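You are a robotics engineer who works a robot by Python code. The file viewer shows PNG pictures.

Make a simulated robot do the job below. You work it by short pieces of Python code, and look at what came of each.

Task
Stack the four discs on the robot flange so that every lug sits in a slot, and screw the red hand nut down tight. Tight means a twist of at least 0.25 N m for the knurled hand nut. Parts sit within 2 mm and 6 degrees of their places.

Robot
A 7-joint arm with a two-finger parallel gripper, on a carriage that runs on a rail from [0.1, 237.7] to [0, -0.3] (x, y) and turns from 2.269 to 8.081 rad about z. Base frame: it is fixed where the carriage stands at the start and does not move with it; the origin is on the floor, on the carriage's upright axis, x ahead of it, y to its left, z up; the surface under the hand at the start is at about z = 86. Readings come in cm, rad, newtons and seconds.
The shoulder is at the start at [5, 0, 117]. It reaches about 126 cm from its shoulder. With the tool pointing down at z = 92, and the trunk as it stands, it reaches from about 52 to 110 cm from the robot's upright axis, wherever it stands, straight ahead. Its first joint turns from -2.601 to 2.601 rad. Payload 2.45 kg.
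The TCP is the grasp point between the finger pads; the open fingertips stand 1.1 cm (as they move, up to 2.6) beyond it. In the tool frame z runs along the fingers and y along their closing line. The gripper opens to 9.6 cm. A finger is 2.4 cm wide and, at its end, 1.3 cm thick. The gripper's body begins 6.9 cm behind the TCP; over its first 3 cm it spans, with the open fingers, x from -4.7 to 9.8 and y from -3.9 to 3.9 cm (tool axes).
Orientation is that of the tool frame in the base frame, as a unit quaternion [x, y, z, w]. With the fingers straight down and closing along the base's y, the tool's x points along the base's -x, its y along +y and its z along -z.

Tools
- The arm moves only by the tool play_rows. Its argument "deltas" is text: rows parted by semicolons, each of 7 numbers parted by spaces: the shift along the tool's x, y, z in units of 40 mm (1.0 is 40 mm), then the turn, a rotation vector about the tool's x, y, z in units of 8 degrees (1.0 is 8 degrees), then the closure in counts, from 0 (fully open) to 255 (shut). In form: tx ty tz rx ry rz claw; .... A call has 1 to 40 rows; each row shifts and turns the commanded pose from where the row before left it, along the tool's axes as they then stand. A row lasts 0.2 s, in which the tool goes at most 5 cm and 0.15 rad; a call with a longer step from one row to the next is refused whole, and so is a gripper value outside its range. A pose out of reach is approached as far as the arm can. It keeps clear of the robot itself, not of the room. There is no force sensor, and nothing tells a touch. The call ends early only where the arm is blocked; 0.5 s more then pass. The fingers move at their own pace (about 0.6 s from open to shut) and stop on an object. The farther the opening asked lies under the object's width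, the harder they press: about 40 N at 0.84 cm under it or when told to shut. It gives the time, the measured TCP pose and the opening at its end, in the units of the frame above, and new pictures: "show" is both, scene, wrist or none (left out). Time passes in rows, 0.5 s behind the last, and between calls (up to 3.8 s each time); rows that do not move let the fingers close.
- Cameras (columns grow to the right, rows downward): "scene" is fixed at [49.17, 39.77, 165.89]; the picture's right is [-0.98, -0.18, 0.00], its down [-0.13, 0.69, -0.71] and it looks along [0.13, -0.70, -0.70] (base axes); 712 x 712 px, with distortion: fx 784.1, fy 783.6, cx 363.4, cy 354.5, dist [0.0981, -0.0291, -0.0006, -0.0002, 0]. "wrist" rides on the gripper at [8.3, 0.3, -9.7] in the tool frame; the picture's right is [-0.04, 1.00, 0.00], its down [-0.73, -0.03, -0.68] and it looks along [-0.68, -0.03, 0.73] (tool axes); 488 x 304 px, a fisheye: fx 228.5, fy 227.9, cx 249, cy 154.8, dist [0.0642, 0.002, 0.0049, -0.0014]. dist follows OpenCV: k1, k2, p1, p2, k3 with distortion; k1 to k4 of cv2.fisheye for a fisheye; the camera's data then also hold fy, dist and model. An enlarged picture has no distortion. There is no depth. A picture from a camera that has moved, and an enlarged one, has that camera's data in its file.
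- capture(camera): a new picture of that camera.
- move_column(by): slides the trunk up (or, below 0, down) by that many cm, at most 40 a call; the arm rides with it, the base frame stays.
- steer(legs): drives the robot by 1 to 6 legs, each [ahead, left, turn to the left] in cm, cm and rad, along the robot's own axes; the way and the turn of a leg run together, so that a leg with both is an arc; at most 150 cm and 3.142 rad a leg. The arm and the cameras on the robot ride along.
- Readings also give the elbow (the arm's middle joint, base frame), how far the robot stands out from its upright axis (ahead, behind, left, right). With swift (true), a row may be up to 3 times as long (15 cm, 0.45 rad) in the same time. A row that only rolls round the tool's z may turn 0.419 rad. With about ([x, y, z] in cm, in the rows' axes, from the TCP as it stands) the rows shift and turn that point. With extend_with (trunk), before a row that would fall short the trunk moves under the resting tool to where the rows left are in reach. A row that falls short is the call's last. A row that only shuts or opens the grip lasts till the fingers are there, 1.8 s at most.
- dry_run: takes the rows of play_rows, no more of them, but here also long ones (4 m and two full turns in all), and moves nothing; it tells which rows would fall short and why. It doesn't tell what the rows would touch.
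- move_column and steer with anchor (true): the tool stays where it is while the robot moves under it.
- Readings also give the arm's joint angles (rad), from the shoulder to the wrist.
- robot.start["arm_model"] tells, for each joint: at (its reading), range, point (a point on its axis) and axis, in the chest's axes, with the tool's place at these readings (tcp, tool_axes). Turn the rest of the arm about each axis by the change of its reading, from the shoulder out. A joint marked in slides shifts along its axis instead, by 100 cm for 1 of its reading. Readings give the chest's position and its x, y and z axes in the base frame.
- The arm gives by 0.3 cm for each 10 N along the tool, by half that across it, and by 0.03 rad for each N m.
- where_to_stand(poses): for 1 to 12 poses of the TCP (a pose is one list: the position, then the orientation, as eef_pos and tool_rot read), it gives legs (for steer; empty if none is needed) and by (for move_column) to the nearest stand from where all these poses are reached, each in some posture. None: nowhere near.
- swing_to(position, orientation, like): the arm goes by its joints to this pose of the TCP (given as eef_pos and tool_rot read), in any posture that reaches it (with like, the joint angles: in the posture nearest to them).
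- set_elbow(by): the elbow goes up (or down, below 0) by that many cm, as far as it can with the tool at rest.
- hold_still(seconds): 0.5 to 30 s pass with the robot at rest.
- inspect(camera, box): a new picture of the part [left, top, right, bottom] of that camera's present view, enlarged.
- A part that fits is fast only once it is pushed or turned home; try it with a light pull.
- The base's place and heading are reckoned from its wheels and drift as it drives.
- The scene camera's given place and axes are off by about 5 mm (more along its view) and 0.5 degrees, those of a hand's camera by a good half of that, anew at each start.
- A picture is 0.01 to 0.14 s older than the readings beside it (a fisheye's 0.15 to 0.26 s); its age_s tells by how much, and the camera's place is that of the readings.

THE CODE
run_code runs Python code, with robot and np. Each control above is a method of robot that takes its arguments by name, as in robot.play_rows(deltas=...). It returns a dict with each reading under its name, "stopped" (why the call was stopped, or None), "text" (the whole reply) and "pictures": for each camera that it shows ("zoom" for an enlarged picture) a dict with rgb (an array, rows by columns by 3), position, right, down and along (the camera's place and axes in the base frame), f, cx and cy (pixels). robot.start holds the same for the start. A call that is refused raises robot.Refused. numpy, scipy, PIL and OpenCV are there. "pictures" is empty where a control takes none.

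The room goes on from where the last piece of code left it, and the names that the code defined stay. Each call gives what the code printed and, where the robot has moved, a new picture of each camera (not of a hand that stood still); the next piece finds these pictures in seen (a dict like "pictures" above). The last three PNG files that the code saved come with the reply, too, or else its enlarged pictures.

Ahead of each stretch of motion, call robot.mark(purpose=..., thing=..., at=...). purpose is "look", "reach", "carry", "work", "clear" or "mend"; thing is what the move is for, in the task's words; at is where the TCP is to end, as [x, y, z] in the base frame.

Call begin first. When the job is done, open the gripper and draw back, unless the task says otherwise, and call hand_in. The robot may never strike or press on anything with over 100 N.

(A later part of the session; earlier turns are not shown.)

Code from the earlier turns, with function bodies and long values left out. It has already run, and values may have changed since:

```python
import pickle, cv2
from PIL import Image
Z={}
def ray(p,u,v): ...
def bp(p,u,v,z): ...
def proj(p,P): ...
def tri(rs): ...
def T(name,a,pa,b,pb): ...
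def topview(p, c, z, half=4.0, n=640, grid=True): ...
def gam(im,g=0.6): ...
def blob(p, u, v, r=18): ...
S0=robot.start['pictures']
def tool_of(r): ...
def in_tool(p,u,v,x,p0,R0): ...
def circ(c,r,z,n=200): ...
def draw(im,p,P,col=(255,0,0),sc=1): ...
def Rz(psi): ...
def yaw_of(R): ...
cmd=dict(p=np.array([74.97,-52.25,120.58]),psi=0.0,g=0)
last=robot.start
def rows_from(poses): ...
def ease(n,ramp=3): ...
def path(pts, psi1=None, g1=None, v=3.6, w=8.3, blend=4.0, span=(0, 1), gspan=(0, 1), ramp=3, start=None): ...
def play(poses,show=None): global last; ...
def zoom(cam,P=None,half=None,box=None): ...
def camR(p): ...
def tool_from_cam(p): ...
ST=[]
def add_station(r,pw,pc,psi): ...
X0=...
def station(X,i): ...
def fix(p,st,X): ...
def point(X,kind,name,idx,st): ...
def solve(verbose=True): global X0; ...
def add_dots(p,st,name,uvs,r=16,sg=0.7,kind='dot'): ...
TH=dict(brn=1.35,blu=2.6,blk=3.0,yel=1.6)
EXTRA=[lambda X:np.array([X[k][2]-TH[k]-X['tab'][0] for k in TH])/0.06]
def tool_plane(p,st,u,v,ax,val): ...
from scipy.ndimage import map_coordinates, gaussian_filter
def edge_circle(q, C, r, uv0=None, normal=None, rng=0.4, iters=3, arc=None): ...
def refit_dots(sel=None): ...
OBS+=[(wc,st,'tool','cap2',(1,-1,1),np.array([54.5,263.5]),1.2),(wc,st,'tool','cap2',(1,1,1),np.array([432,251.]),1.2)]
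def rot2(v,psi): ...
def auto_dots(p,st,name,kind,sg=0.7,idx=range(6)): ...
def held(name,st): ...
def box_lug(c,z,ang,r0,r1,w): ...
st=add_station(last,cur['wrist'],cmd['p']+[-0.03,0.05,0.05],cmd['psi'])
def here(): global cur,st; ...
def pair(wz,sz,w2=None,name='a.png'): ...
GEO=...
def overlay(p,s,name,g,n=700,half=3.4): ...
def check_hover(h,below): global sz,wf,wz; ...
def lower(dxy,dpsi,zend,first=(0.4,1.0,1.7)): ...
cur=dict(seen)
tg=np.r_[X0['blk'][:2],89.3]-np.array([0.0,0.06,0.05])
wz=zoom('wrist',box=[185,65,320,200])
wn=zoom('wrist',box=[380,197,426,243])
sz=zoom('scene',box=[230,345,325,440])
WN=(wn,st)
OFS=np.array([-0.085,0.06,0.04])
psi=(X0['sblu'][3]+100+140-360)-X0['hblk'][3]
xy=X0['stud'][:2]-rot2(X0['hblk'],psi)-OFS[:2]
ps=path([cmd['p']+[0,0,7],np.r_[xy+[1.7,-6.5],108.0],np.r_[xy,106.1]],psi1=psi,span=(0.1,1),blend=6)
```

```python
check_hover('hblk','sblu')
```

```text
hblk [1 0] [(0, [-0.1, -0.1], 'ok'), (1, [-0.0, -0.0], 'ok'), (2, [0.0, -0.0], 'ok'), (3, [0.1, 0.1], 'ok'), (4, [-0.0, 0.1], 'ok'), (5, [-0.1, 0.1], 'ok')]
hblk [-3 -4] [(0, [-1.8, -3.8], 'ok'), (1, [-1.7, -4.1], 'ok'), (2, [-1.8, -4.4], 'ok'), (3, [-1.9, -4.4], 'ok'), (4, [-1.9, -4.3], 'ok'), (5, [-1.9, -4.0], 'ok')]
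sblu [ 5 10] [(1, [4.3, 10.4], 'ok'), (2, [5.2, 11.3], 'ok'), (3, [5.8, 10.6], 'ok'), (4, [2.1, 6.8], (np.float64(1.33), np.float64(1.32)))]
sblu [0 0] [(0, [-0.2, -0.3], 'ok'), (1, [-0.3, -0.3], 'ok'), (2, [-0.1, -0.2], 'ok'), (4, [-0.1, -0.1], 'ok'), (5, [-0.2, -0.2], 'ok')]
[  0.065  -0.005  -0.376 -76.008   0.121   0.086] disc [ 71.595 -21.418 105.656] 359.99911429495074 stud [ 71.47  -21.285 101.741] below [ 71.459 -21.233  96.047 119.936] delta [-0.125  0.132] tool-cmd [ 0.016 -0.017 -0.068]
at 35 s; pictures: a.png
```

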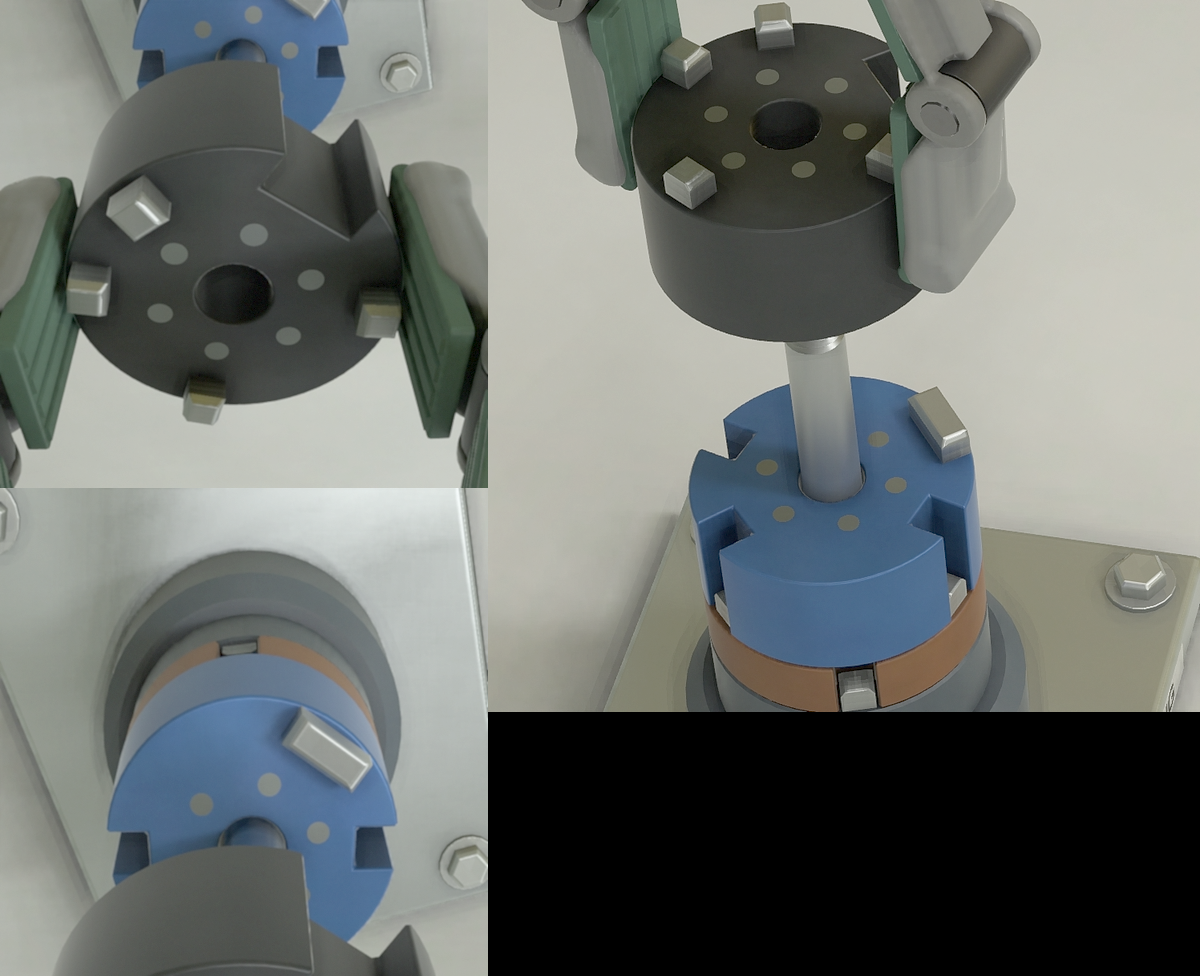

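```python
def rim_z(p,c,z0,r=2.86,arc=(60,150),rng=0.35):
    q=fix(p,None,X0);im=np.log(gaussian_filter(q['rgb'].astype(float),(1,1,0))+8);out=[]
    zs=np.arange(z0-rng,z0+rng,0.005)
    for a in np.radians(np.linspace(*arc,40)):
        P=np.stack([np.full(len(zs),c[0]+r*np.cos(a)),np.full(len(zs),c[1]+r*np.sin(a)),zs],1);uv=proj(q,P)
        pr=np.stack([map_coordinates(im[...,j],[uv[:,1],uv[:,0]],order=3) for j in range(3)],-1)
        out.append(zs[np.linalg.norm(np.gradient(pr,axis=0),axis=1).argmax()])
    return np.percentile(out,[25,50,75])
for k,arc in dict(brn=(100,160),blu=(85,160),blk=(70,140),yel=(60,130)).items():
    c=X0[k];print(k,'bottom',c[2]-rim_z(Z[k],c,c[2]-TH[k],arc=arc),'top',c[2]-rim_z(Z[k],c,c[2],arc=arc,rng=0.2))
c=X0['sblu'];print('on stack',c[2]-rim_z(sz,c,c[2]-2.6,arc=(65,150)))
c=X0['sbrn'];print('brn stack',c[2]-rim_z(sz,c,c[2]-1.35,arc=(65,150)),c[2]-rim_z(sz,c,c[2],arc=(65,150)))
solve()
```

```text
brn bottom [1.405 1.393 1.385] top [0.09  0.09  0.085]
blu bottom [2.62  2.615 2.61 ] top [ 0.075 -0.025 -0.077]
blk bottom [2.98  2.975 2.974] top [ 0.005  0.003 -0.002]
yel bottom [1.69  1.658 1.635] top [0.08  0.065 0.045]
on stack [2.605 2.595 2.59 ]
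brn stack [1.474 1.445 1.405] [-0.025 -0.035 -0.04 ]
sc [ 0.054 -0.234 -0.352  0.061 -0.013 -0.199] +- [0.126 0.145 0.168 0.072 0.058 0.079]
wr [ 0.268  0.054 -0.001  0.185 -0.22   0.31 ] +- [0.037 0.021 0.079 0.058 0.077 0.085]
rd [1.351] +- [0.003]
cap [ 1.351  6.119 -3.649] +- [0.041 0.02  0.075]
brn [ 86.88  -35.473  87.297  -3.263] +- [0.033 0.04  0.095 0.161]
blu [77.364 -4.389 88.519 20.841] +- [0.051 0.067 0.116 0.19 ]
blk [ 79.93  -53.69   88.903  32.082] +- [0.044 0.048 0.095 0.21 ]
yel [61.734  0.232 87.504 33.122] +- [0.052 0.068 0.108 0.165]
stud [ 71.47  -21.285 101.741] +- [0.032 0.047 0.094]
nut [ 58.1   -45.445  87.736] +- [0.053 0.055 0.094]
tab [85.918] +- [0.101]
st0 [ 0.016  0.015  0.045 -0.003  0.016  0.051] +- [0.049 0.05  0.047 0.076 0.074 0.06 ]
st1 [ 0.031  0.015 -0.027 -0.026 -0.041  0.128] +- [0.034 0.046 0.038 0.081 0.081 0.059]
st2 [-0.04   0.008 -0.03  -0.007  0.014  0.004] +- [0.035 0.049 0.049 0.096 0.095 0.091]
hbrn [ 0.1    0.013 -1.508 71.763  0.166  0.123] +- [0.034 0.011 0.085 0.123 0.169 0.18 ]
cap2 [ 1.351  4.15  -2.376] +- [0.043 0.02  0.082]
st3 [-0.034  0.01  -0.009  0.063 -0.087 -0.177] +- [0.029 0.043 0.043 0.087 0.084 0.072]
fl [ 71.47  -21.285  91.9  ] +- [ 0.032  0.047 30.   ]
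st4 [-0.002 -0.019  0.019 -0.007  0.006  0.008] +- [0.029 0.045 0.05  0.097 0.098 0.093]
st5 [ 0.    -0.038 -0.037 -0.002  0.001  0.003] +- [0.028 0.042 0.049 0.099 0.099 0.096]
sbrn [ 71.511 -21.389  93.227 179.99 ] +- [0.027 0.04  0.098 0.151]
st6 [ 0.  0.  0.  0. -0. -0.] +- [0.06 0.06 0.06 0.1  0.1  0.1 ]
hblu [ 0.042 -0.009 -0.625 14.793  0.189 -0.166] +- [0.037 0.012 0.085 0.153 0.218 0.226]
st7 [-0.01   0.078  0.005  0.086 -0.092 -0.044] +- [0.027 0.038 0.045 0.092 0.07  0.093]
st8 [-0.006  0.005  0.02   0.008  0.021 -0.003] +- [0.054 0.053 0.05  0.099 0.093 0.092]
hblk [  0.065  -0.005  -0.376 -76.008   0.121   0.086] +- [0.037 0.012 0.085 0.154 0.216 0.225]
sblu [ 71.459 -21.233  96.047 119.936] +- [0.028 0.044 0.098 0.158]
st9 [ 0.043 -0.07   0.019 -0.052  0.122  0.013] +- [0.029 0.045 0.046 0.095 0.071 0.093]
rms 0.25162639132309345 []
at 35 s; pictures: none, as the robot has not moved
```

```python
TH.update(brn=1.38,blu=2.61,blk=2.98,yel=1.63)
EXTRA.append(lambda X:(X['sblu'][2]-X['sbrn'][2]-2.61)/0.02)
print(tool_of(last)[0],tool_from_cam(cur['wrist'])[0],cmd['p'])
ST[st]=((tool_of(last)[0]+tool_from_cam(cur['wrist'])[0])/2,ST[st][1])
solve();c,a=held('hblk',st)
print('disc',c,a%360,'stud',X0['stud'],'delta',X0['stud'][:2]-c[:2],'tool-cmd',station(X0,st)[0]-cmd['p'])
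```

```text
[ 71.59 -21.52 105.93] [ 71.474 -21.293 105.958] [ 71.558 -21.462 106.1  ]
sc [ 0.057 -0.252 -0.448  0.033 -0.03  -0.199] +- [0.126 0.145 0.166 0.071 0.058 0.079]
wr [ 0.248  0.055 -0.003  0.201 -0.218  0.309] +- [0.037 0.021 0.079 0.058 0.077 0.085]
rd [1.35] +- [0.003]
cap [ 1.336  6.117 -3.65 ] +- [0.04  0.02  0.075]
brn [ 86.889 -35.494  87.287  -3.262] +- [0.033 0.039 0.095 0.161]
blu [77.367 -4.41  88.516 20.841] +- [0.051 0.067 0.116 0.19 ]
blk [ 79.941 -53.704  88.897  32.081] +- [0.044 0.048 0.095 0.21 ]
yel [61.745  0.222 87.523 33.121] +- [0.052 0.068 0.108 0.165]
stud [ 71.488 -21.326 101.695] +- [0.031 0.045 0.093]
nut [ 58.123 -45.453  87.731] +- [0.053 0.055 0.094]
tab [85.906] +- [0.101]
st0 [ 0.009  0.016  0.02  -0.012  0.007  0.049] +- [0.048 0.05  0.047 0.076 0.074 0.06 ]
st1 [ 0.036  0.012 -0.043 -0.03  -0.055  0.128] +- [0.034 0.046 0.038 0.081 0.08  0.059]
st2 [-0.04   0.014 -0.036 -0.009  0.011  0.002] +- [0.035 0.049 0.049 0.096 0.095 0.091]
hbrn [ 0.113  0.012 -1.499 71.765  0.159  0.12 ] +- [0.034 0.011 0.085 0.123 0.169 0.18 ]
cap2 [ 1.336  4.148 -2.381] +- [0.043 0.02  0.082]
st3 [-0.032  0.01  -0.014  0.057 -0.086 -0.175] +- [0.029 0.043 0.043 0.087 0.084 0.072]
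fl [ 71.488 -21.326  91.9  ] +- [ 0.032  0.046 30.   ]
st4 [ 0.003 -0.024  0.023 -0.008  0.006  0.009] +- [0.029 0.045 0.05  0.097 0.098 0.093]
st5 [-0.017  0.02   0.022  0.003  0.003  0.002] +- [0.028 0.039 0.045 0.099 0.099 0.095]
sbrn [ 71.493 -21.325  93.308 179.994] +- [0.026 0.036 0.094 0.151]
st6 [ 0.  0.  0. -0.  0.  0.] +- [0.06 0.06 0.06 0.1  0.1  0.1 ]
hblu [ 0.052 -0.01  -0.611 14.795  0.18  -0.145] +- [0.037 0.012 0.085 0.153 0.217 0.226]
st7 [-0.026  0.128  0.039  0.123 -0.077 -0.044] +- [0.027 0.035 0.043 0.091 0.07  0.093]
st8 [-0.006 -0.     0.011  0.004  0.012  0.003] +- [0.054 0.053 0.05  0.099 0.093 0.092]
hblk [  0.08   -0.007  -0.369 -76.011   0.092   0.096] +- [0.036 0.012 0.085 0.154 0.216 0.225]
sblu [ 71.498 -21.325  95.941 119.932] +- [0.026 0.037 0.094 0.158]
st9 [ 0.072 -0.172 -0.016 -0.106  0.124  0.014] +- [0.028 0.036 0.041 0.094 0.071 0.093]
rms 0.24807165431125583 []
disc [ 71.63  -21.504 105.559] 359.99660253507557 stud [ 71.488 -21.326 101.695] delta [-0.142  0.178] tool-cmd [ 0.046 -0.117 -0.172]
at 35 s; pictures: none, as the robot has not moved
```

```python
lower([-0.125,0.165],-0.05,99.3,first=(0.15,0.55,1.1,1.8));
```

```text
t 37.5 n 10 stop None pos [ 71.36 -21.32  99.27] err [-0.073 -0.023 -0.03 ] roterr [-0.02  -0.161  0.253] grip 5.73 q [0.311, 1.628, 0.119, 0.119, 0.0, -1.625, -1.637]
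at 38 s; pictures: scene, wrist
```

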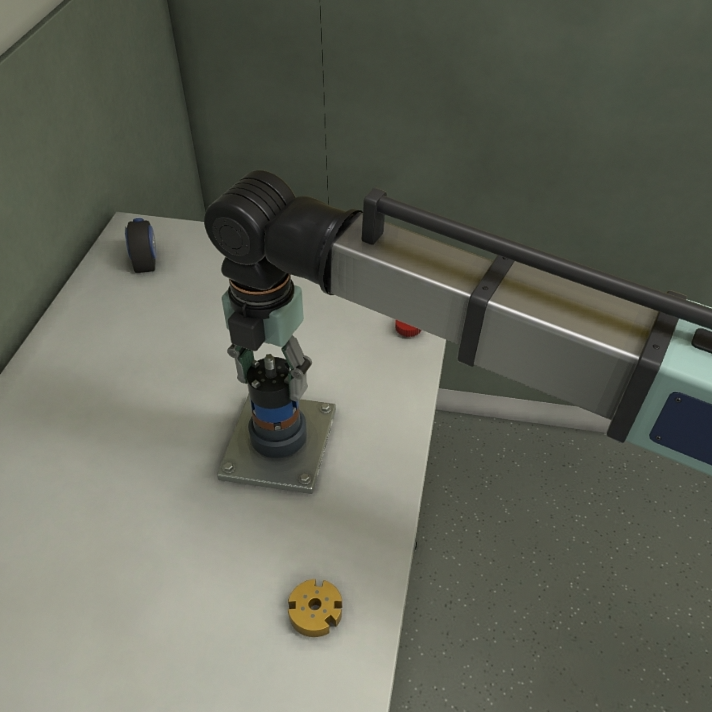

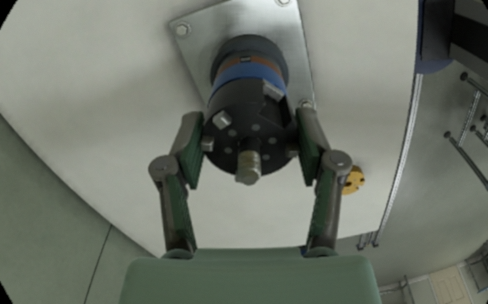

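```python
cur=dict(seen)
wz=zoom('wrist',box=[185,50,320,185]);sz=zoom('scene',box=[230,345,325,440]);pair(wz,sz)
```

```text
at 38 s; pictures: a.png
```

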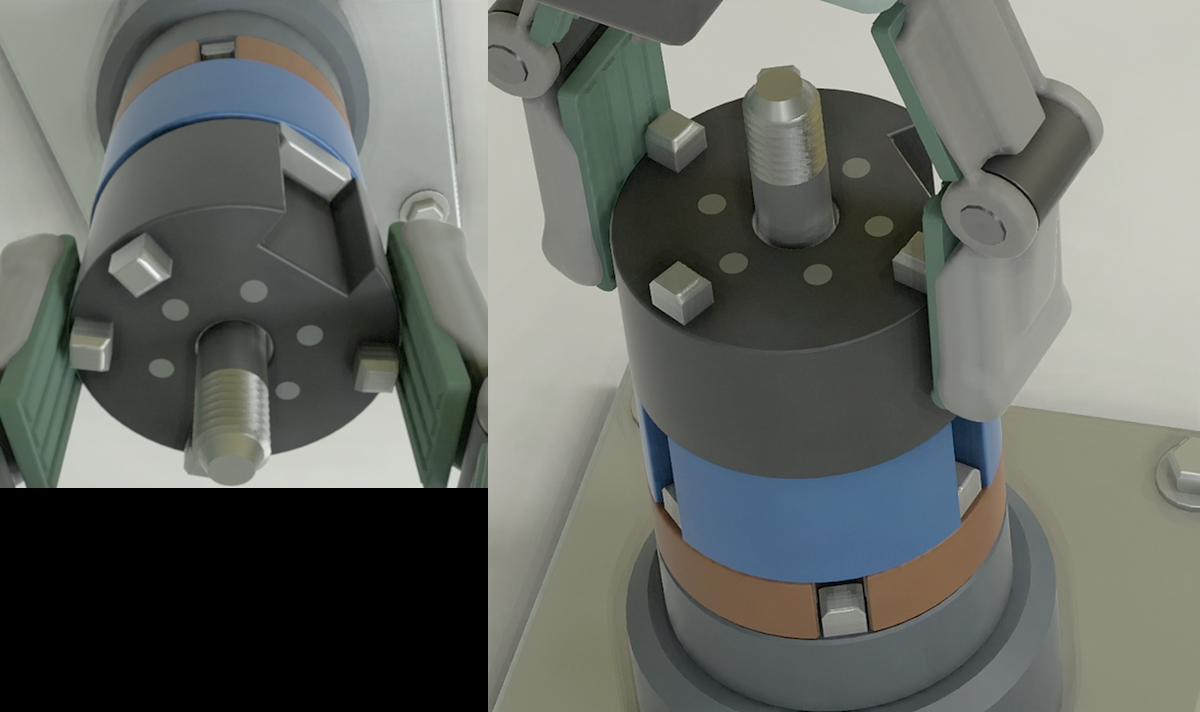

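```python
robot.mark(purpose='clear',thing='black disc',at=[cmd['p'][0],cmd['p'][1],106])
play([(cmd['p'],cmd['psi'],40)])
tg=np.r_[X0['yel'][:2],88.7]-np.array([-0.04,0.0,0.04])
ps=path([np.r_[cmd['p'][:2],107.0],np.r_[tg[:2],100],tg],psi1=-37,span=(0.1,0.94),blend=4.0)
print(np.array([np.r_[q[0],q[1]] for q in ps]))
robot.mark(purpose='reach',thing='yellow disc',at=list(tg))
play(ps+[(tg,-37,40),(tg,-37,255)]);
```

```text
t 38.3 n 1 stop None pos [ 71.57 -21.23  99.23] err [ 0.137  0.067 -0.07 ] roterr [-0.02  -0.161  0.253] grip 8.07 q [0.311, 1.627, 0.119, 0.119, 0.0, -1.623, -1.637]
[[ 71.433 -21.297  99.878  75.939]
 [ 71.433 -21.297 101.281  75.939]
 [ 71.428 -21.285 103.509  73.194]
 [ 71.055 -20.453 105.724  66.527]
 [ 70.079 -18.277 105.998  58.684]
 [ 69.106 -16.106 105.312  50.841]
 [ 68.135 -13.941 104.607  42.998]
 [ 67.164 -11.775 103.902  35.156]
 [ 66.193  -9.609 103.198  27.313]
 [ 65.222  -7.443 102.493  19.47 ]
 [ 64.251  -5.277 101.789  11.627]
 [ 63.281  -3.113 101.078   3.784]
 [ 62.402  -1.154  99.886  -4.059]
 [ 61.883   0.003  97.799 -11.902]
 [ 61.785   0.222  95.345 -19.745]
 [ 61.785   0.222  92.869 -27.588]
 [ 61.785   0.222  90.641 -34.255]
 [ 61.785   0.222  89.238 -37.   ]
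 [ 61.785   0.222  88.66  -37.   ]]
t 43.5 n 21 stop None pos [61.87  0.21 88.63] err [ 0.085 -0.012 -0.03 ] roterr [ 0.036  0.109 -0.196] grip 5.73 q [-0.005, 1.454, 0.056, 0.056, -0.002, -1.456, 0.654]
at 44 s; pictures: scene, wrist
```

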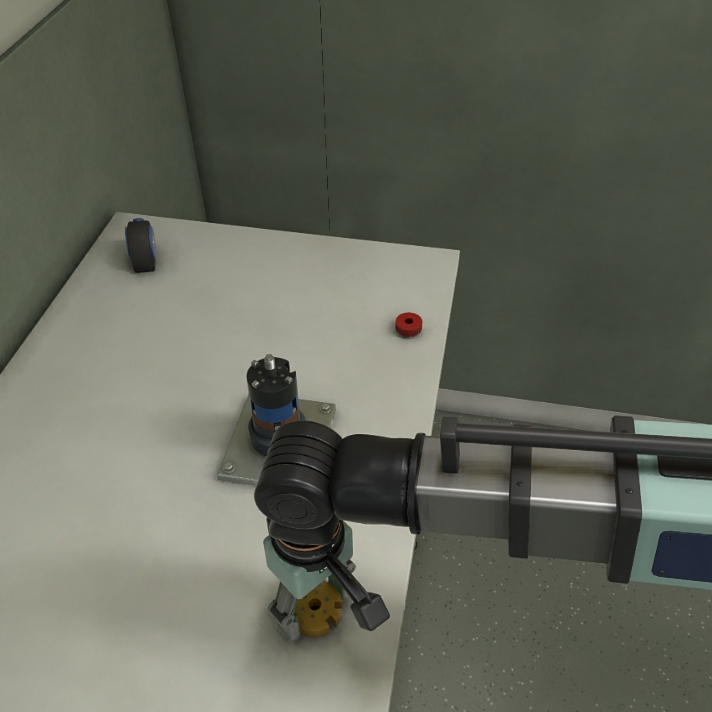

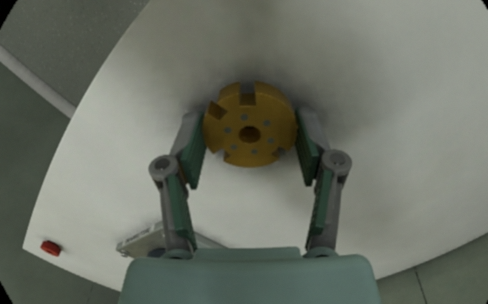

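```python
here()
wz=zoom('wrist',box=[185,65,320,200]);sz=zoom('scene',box=[230,340,325,435]);pair(wz,sz)
X0['hyel']=np.array([0,0,X0['yel'][2]-ST[st][0][2],X0['yel'][3]-cmd['psi'],0,0])
EXTRA.append(lambda X:X['hyel'][4:6]/0.5)
X0['sblk']=np.r_[X0['stud'][:2],98.92,0]
auto_dots(wz,st,'hyel','hdot');auto_dots(sz,None,'sblk','dot',0.5,idx=[0,1,2,3,4])
EXTRA.append(lambda X:(X['sblk'][2]-X['sblu'][2]-2.98)/0.02)
solve(False);print(X0['hyel'],held('hyel',st),X0['yel'],X0['sblk'],X0['stud'])
```

```text
hyel [-1 -4] [(0, [-0.7, -3.8], 'ok'), (1, [-1.3, -4.1], 'ok'), (2, [-1.6, -4.1], 'ok'), (3, [-1.4, -3.6], 'ok'), (4, [-1.0, -3.3], 'ok'), (5, [-0.5, -3.3], 'ok')]
sblk [3 6] [(0, [0.2, 5.7], 'ok'), (1, [0.3, 5.8], 'ok'), (2, [0.4, 5.7], 'ok'), (3, [0.4, 5.6], 'ok'), (4, [0.3, 5.5], 'ok')]
[-0.075 -0.016 -1.124 70.403  0.058 -0.   ] (array([61.738,  0.291, 87.511]), np.float64(33.239644790393136)) [61.745  0.222 87.523 33.121] [ 71.451 -21.208  98.92    0.081] [ 71.487 -21.326 101.695]
at 44 s; pictures: a.png
```

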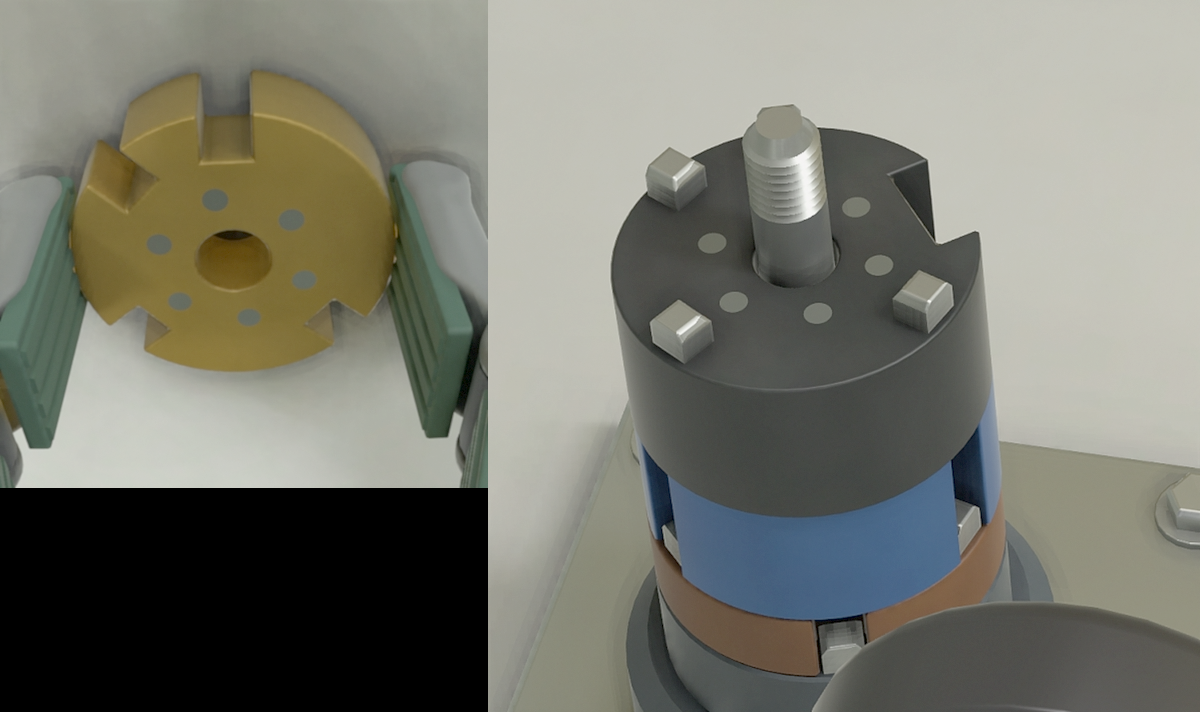

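```python
OFS=np.array([-0.04,0.08,0.0])
psi=(X0['sblk'][3]-70-110+360)-X0['hyel'][3]
xy=np.array([71.47,-21.29])-rot2(X0['hyel'],psi)-OFS[:2]
ps=path([cmd['p']+[0,0,8],np.r_[xy+[-2.8,6.2],107.3],np.r_[xy,105.4]],psi1=psi,span=(0.08,1),blend=6)
print(len(ps),psi,xy);print(np.array([q[0] for q in ps]))
robot.mark(purpose='carry',thing='yellow disc',at=[xy[0],xy[1],101.65])
play(ps);
```

```text
22 109.67768480957048 [ 71.47  -21.305]
[[ 61.785   0.222  89.065]
 [ 61.785   0.222  90.047]
 [ 61.785   0.222  91.608]
 [ 61.802   0.184  93.341]
 [ 61.979  -0.209  95.015]
 [ 62.324  -0.978  96.525]
 [ 62.789  -2.013  97.834]
 [ 63.327  -3.211  98.965]
 [ 63.912  -4.514  99.947]
 [ 64.513  -5.85  100.875]
 [ 65.113  -7.187 101.803]
 [ 65.714  -8.524 102.731]
 [ 66.314  -9.86  103.659]
 [ 66.918 -11.205 104.572]
 [ 67.547 -12.603 105.382]
 [ 68.205 -14.066 106.039]
 [ 68.894 -15.598 106.461]
 [ 69.604 -17.173 106.544]
 [ 70.301 -18.717 106.193]
 [ 70.92  -20.087 105.773]
 [ 71.31  -20.95  105.509]
 [ 71.47  -21.305 105.4  ]]
t 48.3 n 22 stop None pos [ 71.49 -21.27 105.23] err [ 0.02   0.035 -0.17 ] roterr [-0.16  -0.028 -0.14 ] grip 5.73 q [0.309, 1.712, 0.122, 0.122, -0.002, -1.714, -2.22]
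at 48 s; pictures: scene, wrist
```

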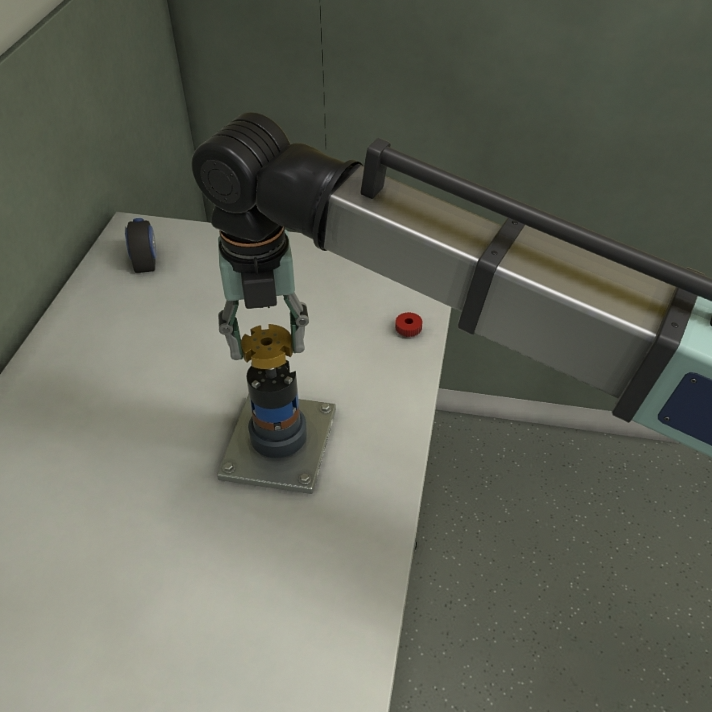

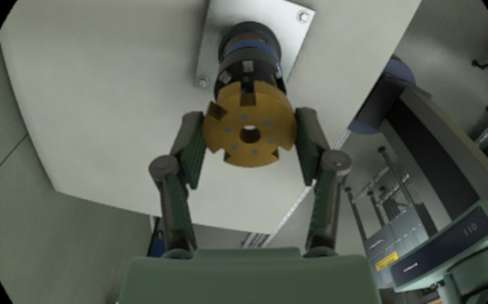

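```python
here();ST[st]=((tool_of(last)[0]+tool_from_cam(cur['wrist'])[0]+cmd['p']+[0,0.08,-0.08])/3,ST[st][1])
wz=zoom('wrist',box=[185,65,320,200]);wf=zoom('wrist',box=[205,30,295,120]);sz=zoom('scene',box=[220,310,325,415])
auto_dots(wz,st,'hyel','hdot');auto_dots(sz,st,'hyel','hdot',0.5);solve(False)
c,a=held('hyel',st);print(X0['hyel'],'disc',c,a%360,'stud',X0['stud'],X0['sblk'],'tool-cmd',station(X0,st)[0]-cmd['p'])
ims=[]
for p,s,sc in((wf,st,2),(sz,None,1)):
    q=fix(p,s,X0);im=cv2.resize(gam(q['rgb']),None,fx=sc,fy=sc,interpolation=cv2.INTER_CUBIC);b=X0['sblk']
    for ang in GEO['blk']['lug']:
        draw(im,q,box_lug(b,b[2],b[3]+ang,2.07,2.72,.72),sc=sc);draw(im,q,box_lug(b,b[2]+0.6,b[3]+ang,2.19,2.6,.48),(0,255,0),sc=sc)
    draw(im,q,circ(b,2.85,b[2]),sc=sc);ims.append(im)
Image.fromarray(ims[0]).save('a.png');Image.fromarray(ims[1]).save('b.png')
```

```text
hyel [0 0] [(0, [-0.1, -0.0], 'ok'), (1, [-0.1, 0.2], 'ok'), (2, [0.0, 0.2], 'ok'), (3, [-0.0, 0.0], 'ok'), (4, [0.1, 0.0], 'ok'), (5, [0.0, 0.1], 'ok')]
hyel [-2 -3] [(0, [-1.9, -3.4], 'ok'), (1, [-1.8, -3.1], 'ok'), (2, [-1.6, -3.0], 'ok'), (3, [-1.7, -3.0], 'ok'), (4, [-2.0, -3.0], 'ok'), (5, [-2.1, -3.2], 'ok')]
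[-0.085 -0.016 -1.115 70.386  0.139 -0.022] disc [ 71.556 -21.29  104.175] 179.95652200926455 stud [ 71.482 -21.324 101.691] [ 71.446 -21.207  98.916   0.084] tool-cmd [ 0.044  0.091 -0.11 ]
at 48 s; pictures: a.png, b.png
```

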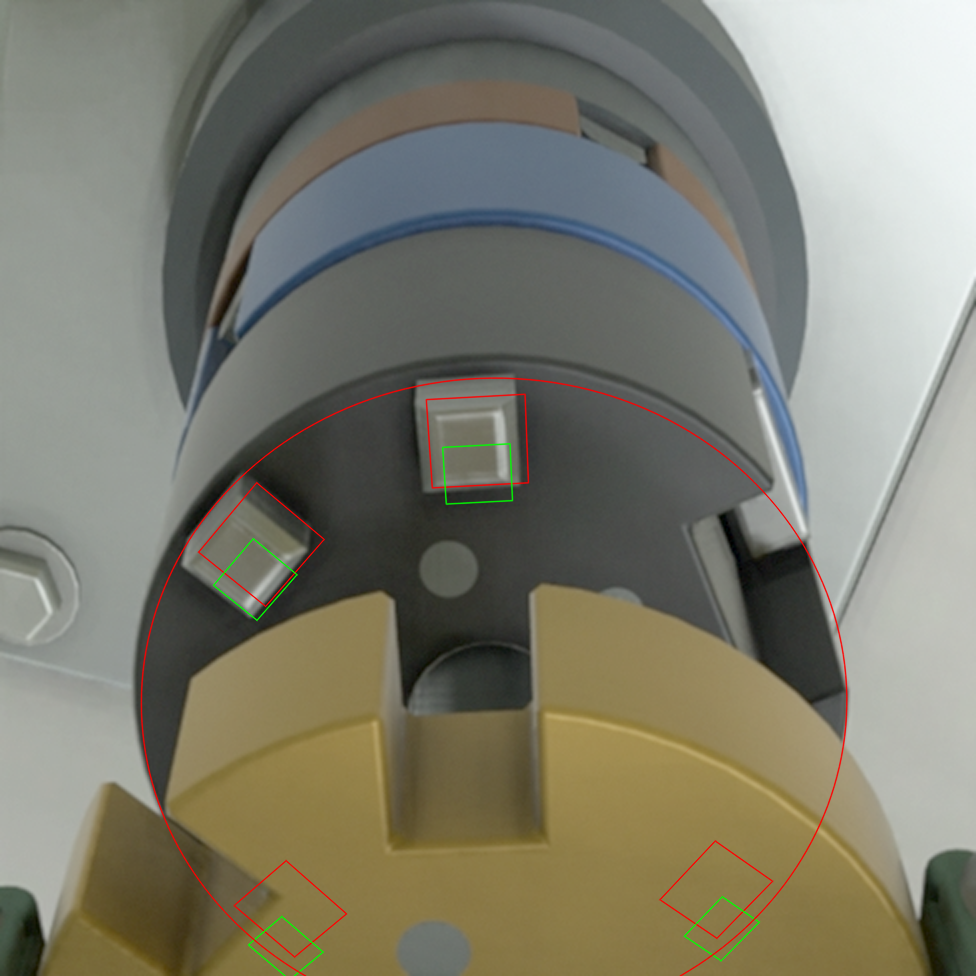

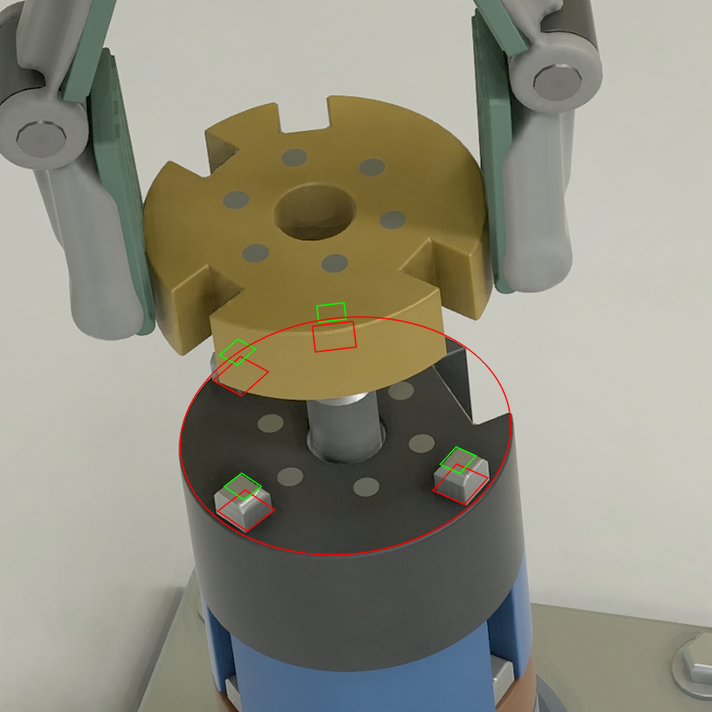

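```python
q=fix(wf,st,X0);C=point(X0,'dot','sblk',5,st);print(proj(q,C))
c,s,e=edge_circle(q,C,0.22,(224,284),rng=0.5);print(c,s,e)
OBS.append((wf,st,'dot','sblk',5,c,0.5))
EXTRA.append(lambda X:(X['sblk'][:2]-X['stud'][:2])/0.05)
solve(False)
c,a=held('hyel',st);print(X0['hyel'],'disc',c,a%360,'stud',X0['stud'],X0['sblk'],X0['sblu'],X0['sbrn'],'tool-cmd',station(X0,st)[0]-cmd['p'],X0['st%d'%st])
```

```text
[[227.042 290.448]]
[223.811 284.205] 1.0419005495727096 0.009357732222010823
[-0.097 -0.016 -1.119 70.358  0.087 -0.03 ] disc [ 71.541 -21.271 104.197] 179.89288812315215 stud [ 71.47  -21.299 101.713] [ 71.461 -21.248  98.865   0.246] [ 71.499 -21.348  95.899 119.917] [ 71.494 -21.34   93.271 179.974] tool-cmd [ 0.027  0.123 -0.084] [ 0.011  0.014  0.05  -0.036  0.178 -0.052]
at 48 s; pictures: none, as the robot has not moved
```

```python
lower([-0.065,-0.04],0.2,101.62,first=(0.3,0.8,1.4,2.1));
```

```text
t 50.1 n 8 stop None pos [ 71.48 -21.36 101.7 ] err [ 0.075 -0.015  0.08 ] roterr [-0.094  0.066  0.073] grip 5.73 q [0.309, 1.662, 0.12, 0.12, -0.002, -1.663, -2.231]
at 50 s; pictures: scene, wrist
```

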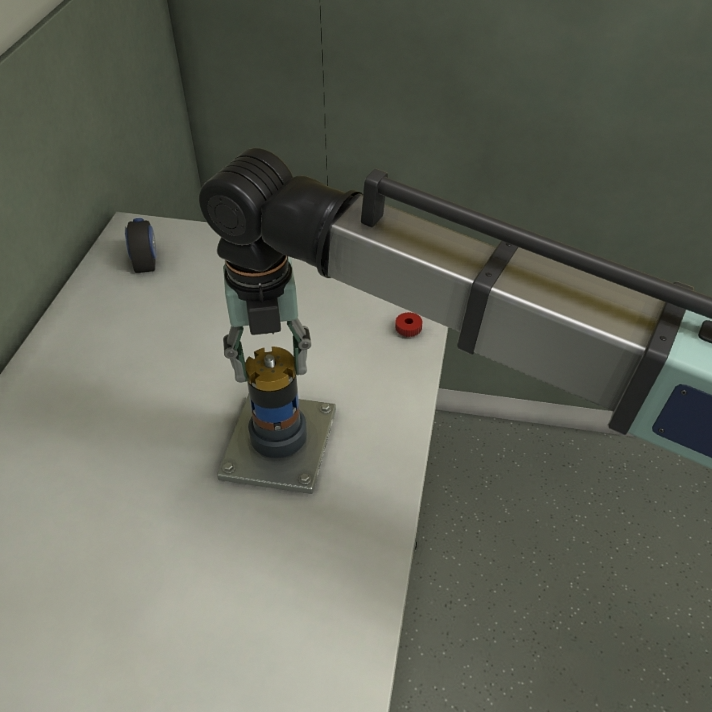

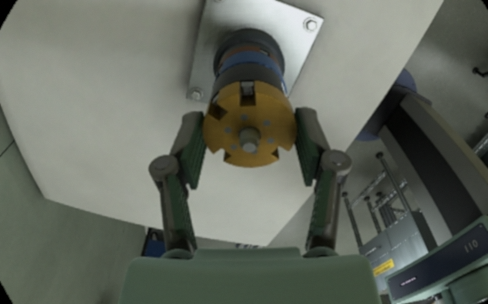

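```python
here()
wz=zoom('wrist',box=[185,50,320,185]);sz=zoom('scene',box=[230,340,325,435]);pair(wz,sz)
auto_dots(wz,st,'hyel','hdot',idx=range(5));auto_dots(sz,st,'hyel','hdot',0.5,idx=[0,1,2,4,5])
solve(False);print(held('hyel',st),X0['stud'],X0['nut'],X0['tab'],station(X0,st)[0]-cmd['p'])
ims=[]
for p,s in((zoom('scene',box=[389,304,429,344]),None),WN):
    q=fix(p,s,X0);im=gam(q['rgb']).copy();b=X0['nut']
    draw(im,q,circ(b,2.0,b[2]),(0,255,0));draw(im,q,circ(b,2.0,b[2]-1.3),(0,255,0));draw(im,q,circ(b,0.62,b[2]),(0,255,0));draw(im,q,circ(b,1.4,X0['tab'][0]),(0,0,255))
    ims.append(cv2.resize(im,(712,712)))
Image.fromarray(np.hstack(ims)).save('b.png')
```

```text
hyel [0 0] [(0, [0.3, 0.2], 'ok'), (1, [0.2, 0.5], 'ok'), (2, [0.3, 0.8], 'ok'), (3, [0.5, 0.1], 'ok'), (4, [0.3, 0.2], 'ok')]
hyel [-4 -1] [(0, [-3.4, -1.0], 'ok'), (1, [-3.5, -0.5], 'ok'), (2, [-1.6, 0.6], (np.float64(1.15), np.float64(0.86))), (4, [-3.0, -0.2], 'ok'), (5, [-3.2, -0.6], 'ok')]
(array([ 71.465, -21.301, 100.57 ]), np.float64(-179.6116332218173)) [ 71.463 -21.3   101.712] [ 58.107 -45.442  87.718] [85.904] [0.013 0.131 0.071]
at 50 s; pictures: a.png, b.png
```

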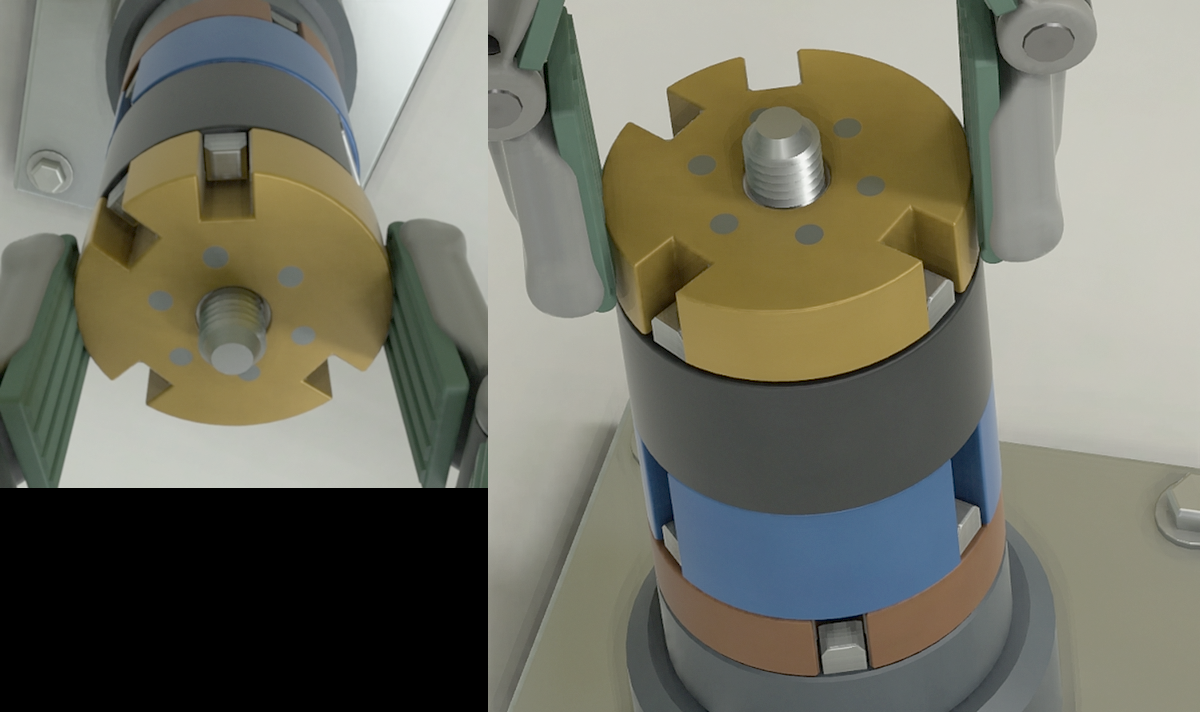

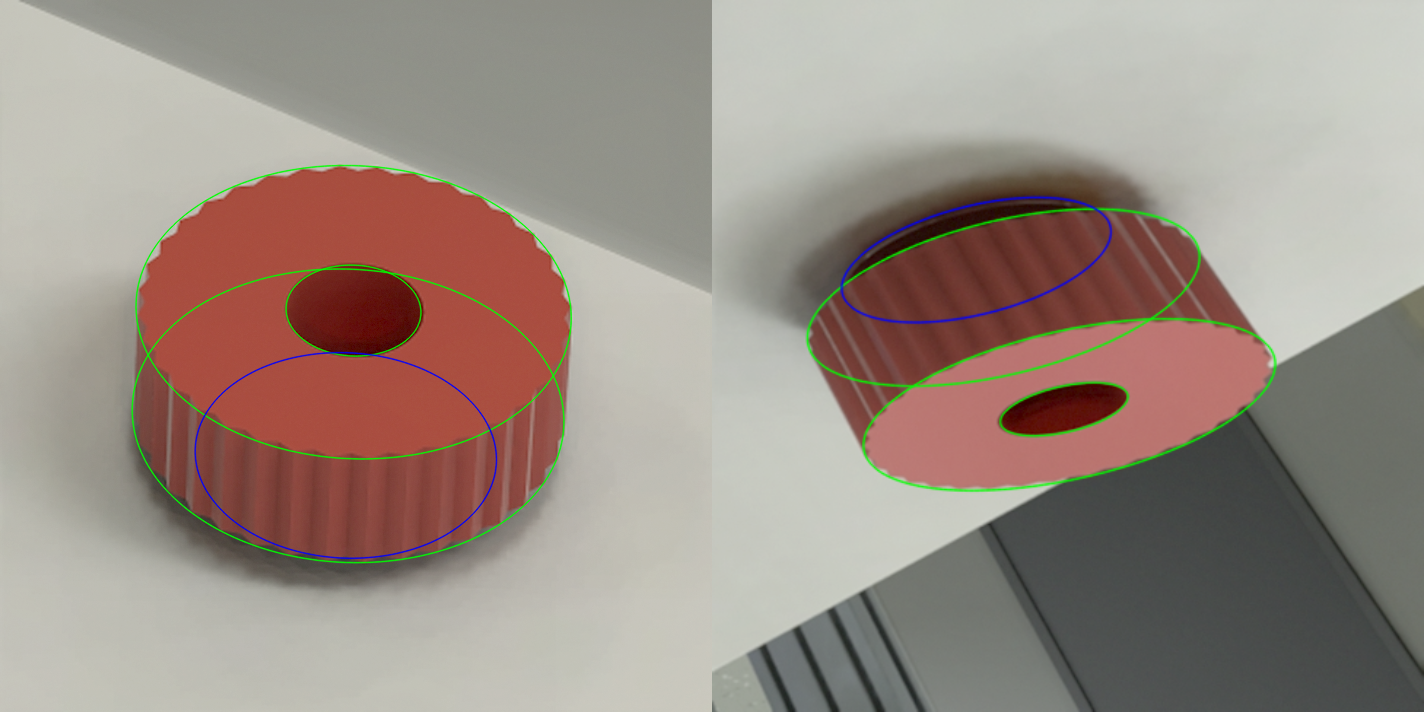

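```python
robot.mark(purpose='clear',thing='yellow disc',at=[cmd['p'][0],cmd['p'][1],106])
play([(cmd['p'],cmd['psi'],60)])
tg=np.r_[X0['nut'][:2],88.95]-np.array([0.03,0.1,0.04])
ps=path([np.r_[cmd['p'][:2],106.8],np.r_[tg[:2],99],tg],psi1=120,g1=85,gspan=(0.4,0.8),span=(0.2,0.8),blend=4.0)
print(np.array([np.r_[q[0],q[1],q[2]] for q in ps]))
robot.mark(purpose='reach',thing='red hand nut',at=list(tg))
play(ps+[(tg,120,85),(tg,120,255)]);
```

```text
t 50.9 n 1 stop None pos [ 71.39 -21.22 101.58] err [-0.015  0.125 -0.04 ] roterr [-0.094  0.066  0.073] grip 7.33 q [0.309, 1.66, 0.12, 0.12, -0.002, -1.66, -2.231]
[[ 71.405 -21.345 102.398 109.878  60.   ]
 [ 71.403 -21.349 104.286 109.878  60.   ]
 [ 70.46  -23.06  106.034 109.878  60.   ]
 [ 68.894 -25.905 105.33  110.356  60.   ]
 [ 67.346 -28.714 104.425 111.519  60.   ]
 [ 65.799 -31.523 103.519 112.887  60.   ]
 [ 64.251 -34.333 102.613 114.255  64.167]
 [ 62.704 -37.142 101.708 115.623  68.333]
 [ 61.157 -39.952 100.802 116.991  72.5  ]
 [ 59.615 -42.752  99.863 118.359  76.667]
 [ 58.395 -44.966  97.8   119.521  80.833]
 [ 58.077 -45.542  94.576 120.     85.   ]
 [ 58.077 -45.542  91.576 120.     85.   ]
 [ 58.077 -45.542  89.688 120.     85.   ]
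 [ 58.077 -45.542  88.91  120.     85.   ]]
t 55.2 n 17 stop None pos [ 58.07 -45.61  88.81] err [-0.007 -0.068 -0.1  ] roterr [ 0.199 -0.115  0.254] grip 3.9 q [0.71, 1.478, 0.12, 0.12, 0.003, -1.48, -2.808]
at 55 s; pictures: scene, wrist
```

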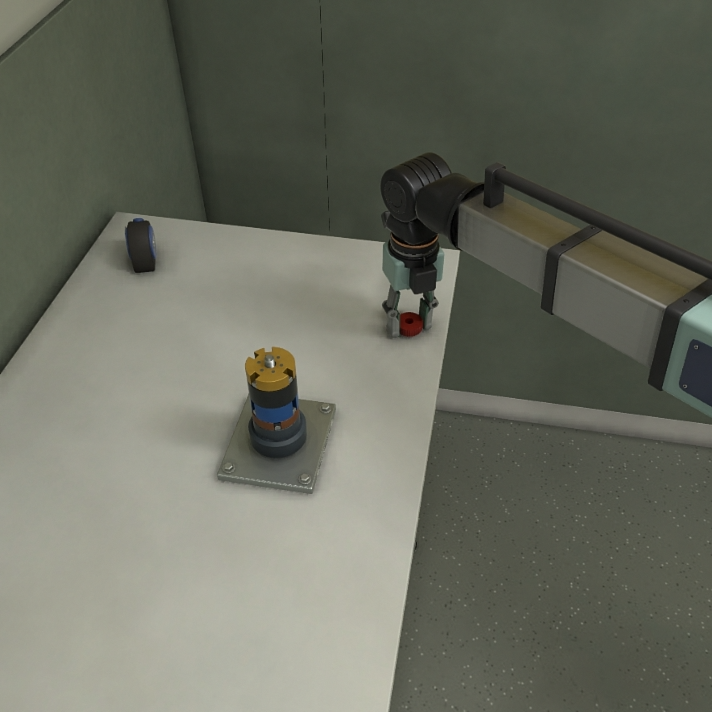

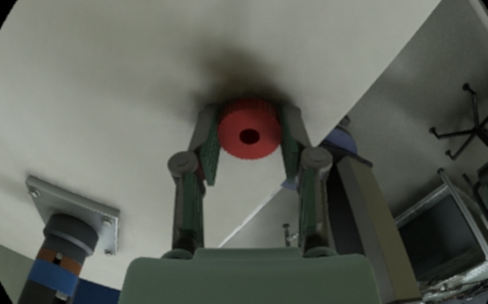

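```python
here()
wz=zoom('wrist',box=[200,80,300,180]);sz=zoom('scene',box=[230,340,325,435]);sn=zoom('scene',box=[379,294,439,354]);pair(wz,sz)
tp,tR=station(X0,st);X0['hnut']=tR.inv().apply(X0['nut']-tp)
def add_hole(p,st,kind,name,r,sg,rng=0.3,arc=None):
    q=fix(p,st if p['cam']=='wrist' else None,X0);C=point(X0,kind,name,(1,1,1),st)
    c,s,e=edge_circle(q,C,r,rng=rng,iters=4,arc=arc);print(name,p['cam'],c-proj(q,C)[0],round(s,3),round(e,2))
    OBS.append((p,st,kind,name,(1,1,1),c,sg))
add_hole(wz,st,'tool','hnut',0.625,0.7);add_hole(sn,st,'tool','hnut',0.625,0.7)
X0['syel']=np.r_[X0['stud'][:2],100.52,180.3]
auto_dots(sz,None,'syel','dot',0.5,idx=[0,1,3,4,5])
EXTRA.append(lambda X:(X['syel'][:2]-X['stud'][:2])/0.04)
solve(False);print(X0['hnut'],point(X0,'tool','hnut',(1,1,1),st),X0['nut'],X0['syel'],X0['stud'])
```

```text
hnut wrist [8.153 1.912] 0.995 0.25
hnut scene [ 4.482 -2.449] 1.013 0.23
syel [1 0] [(0, [0.7, -0.6], 'ok'), (1, [0.5, -0.4], 'ok'), (3, [0.8, -0.2], 'ok'), (4, [0.9, -0.4], 'ok'), (5, [0.9, -0.5], 'ok')]
[ 0.009 -0.023  1.122] [ 58.04  -45.474  87.733] [ 58.092 -45.441  87.712] [ 71.451 -21.307 100.517 180.427] [ 71.46  -21.301 101.707]
at 55 s; pictures: a.png
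```

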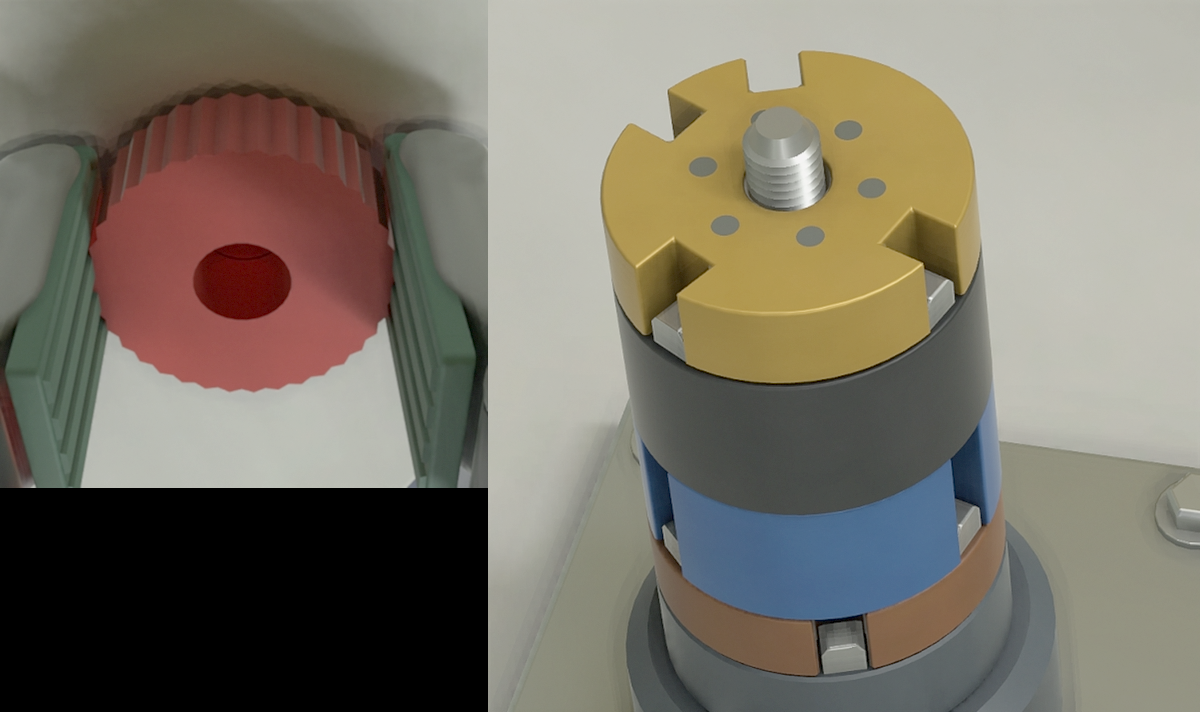

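```python
xy=X0['stud'][:2]-np.array([0.0,0.0])
ps=path([cmd['p']+[0,0,7],np.r_[xy+[-3.3,-6],107.0],np.r_[xy,105.25]],psi1=148,span=(0.2,1),blend=6)
print(len(ps),robot.dry_run(deltas=rows_from(ps))['text']);print(np.array([q[0] for q in ps]))
robot.mark(purpose='carry',thing='red hand nut',at=[xy[0],xy[1],104.3])
play(ps);
```

```text
13 every row is in reach
[[ 58.077 -45.542  89.727]
 [ 58.077 -45.542  91.712]
 [ 58.387 -44.983  94.753]
 [ 59.534 -42.907  97.295]
 [ 60.983 -40.286  99.105]
 [ 62.479 -37.58  100.751]
 [ 63.975 -34.873 102.396]
 [ 65.471 -32.166 104.042]
 [ 67.008 -29.384 105.505]
 [ 68.651 -26.406 106.301]
 [ 70.152 -23.68  105.944]
 [ 71.078 -21.995 105.452]
 [ 71.46  -21.301 105.25 ]]
t 58.3 n 13 stop None pos [ 71.38 -21.24 105.19] err [-0.08   0.061 -0.06 ] roterr [-0.    -0.    -0.158] grip 3.9 q [0.311, 1.712, 0.122, 0.122, 0.0, -1.712, -2.89]
at 58 s; pictures: scene, wrist
```

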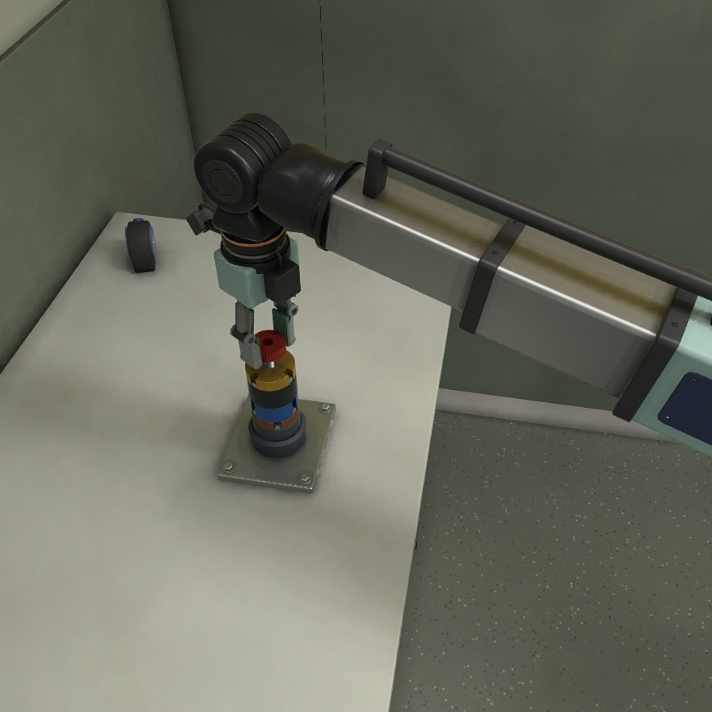

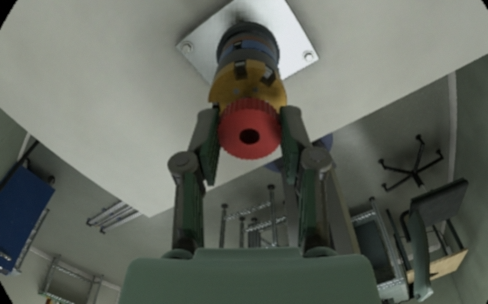

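```python
here()
wz=zoom('wrist',box=[200,80,300,180]);wf=zoom('wrist',box=[205,40,295,130]);sz=zoom('scene',box=[230,318,310,398]);pair(wz,sz,wf)
add_hole(wz,st,'tool','hnut',0.625,0.7);add_hole(sz,st,'tool','hnut',0.625,0.7)
auto_dots(wf,st,'syel','dot',idx=[2,3])
solve(False);c=point(X0,'tool','hnut',(1,1,1),st);print(X0['hnut'],c,X0['syel'],X0['stud'],'delta',X0['stud'][:2]-c[:2],station(X0,st)[0]-cmd['p'])
```

```text
hnut wrist [0.193 0.005] 1.0 0.26
hnut scene [ 3.342 -1.744] 1.019 0.21
syel [-18  -2] [(2, [-17.3, -2.4], 'ok'), (3, [-16.9, -2.1], 'ok')]
[ 0.084 -0.038  1.018] [ 71.38  -21.283 104.155] [ 71.455 -21.264 100.583 180.902] [ 71.462 -21.28  101.753] delta [0.082 0.003] [-0.166  0.035 -0.076]
at 58 s; pictures: a.png
```

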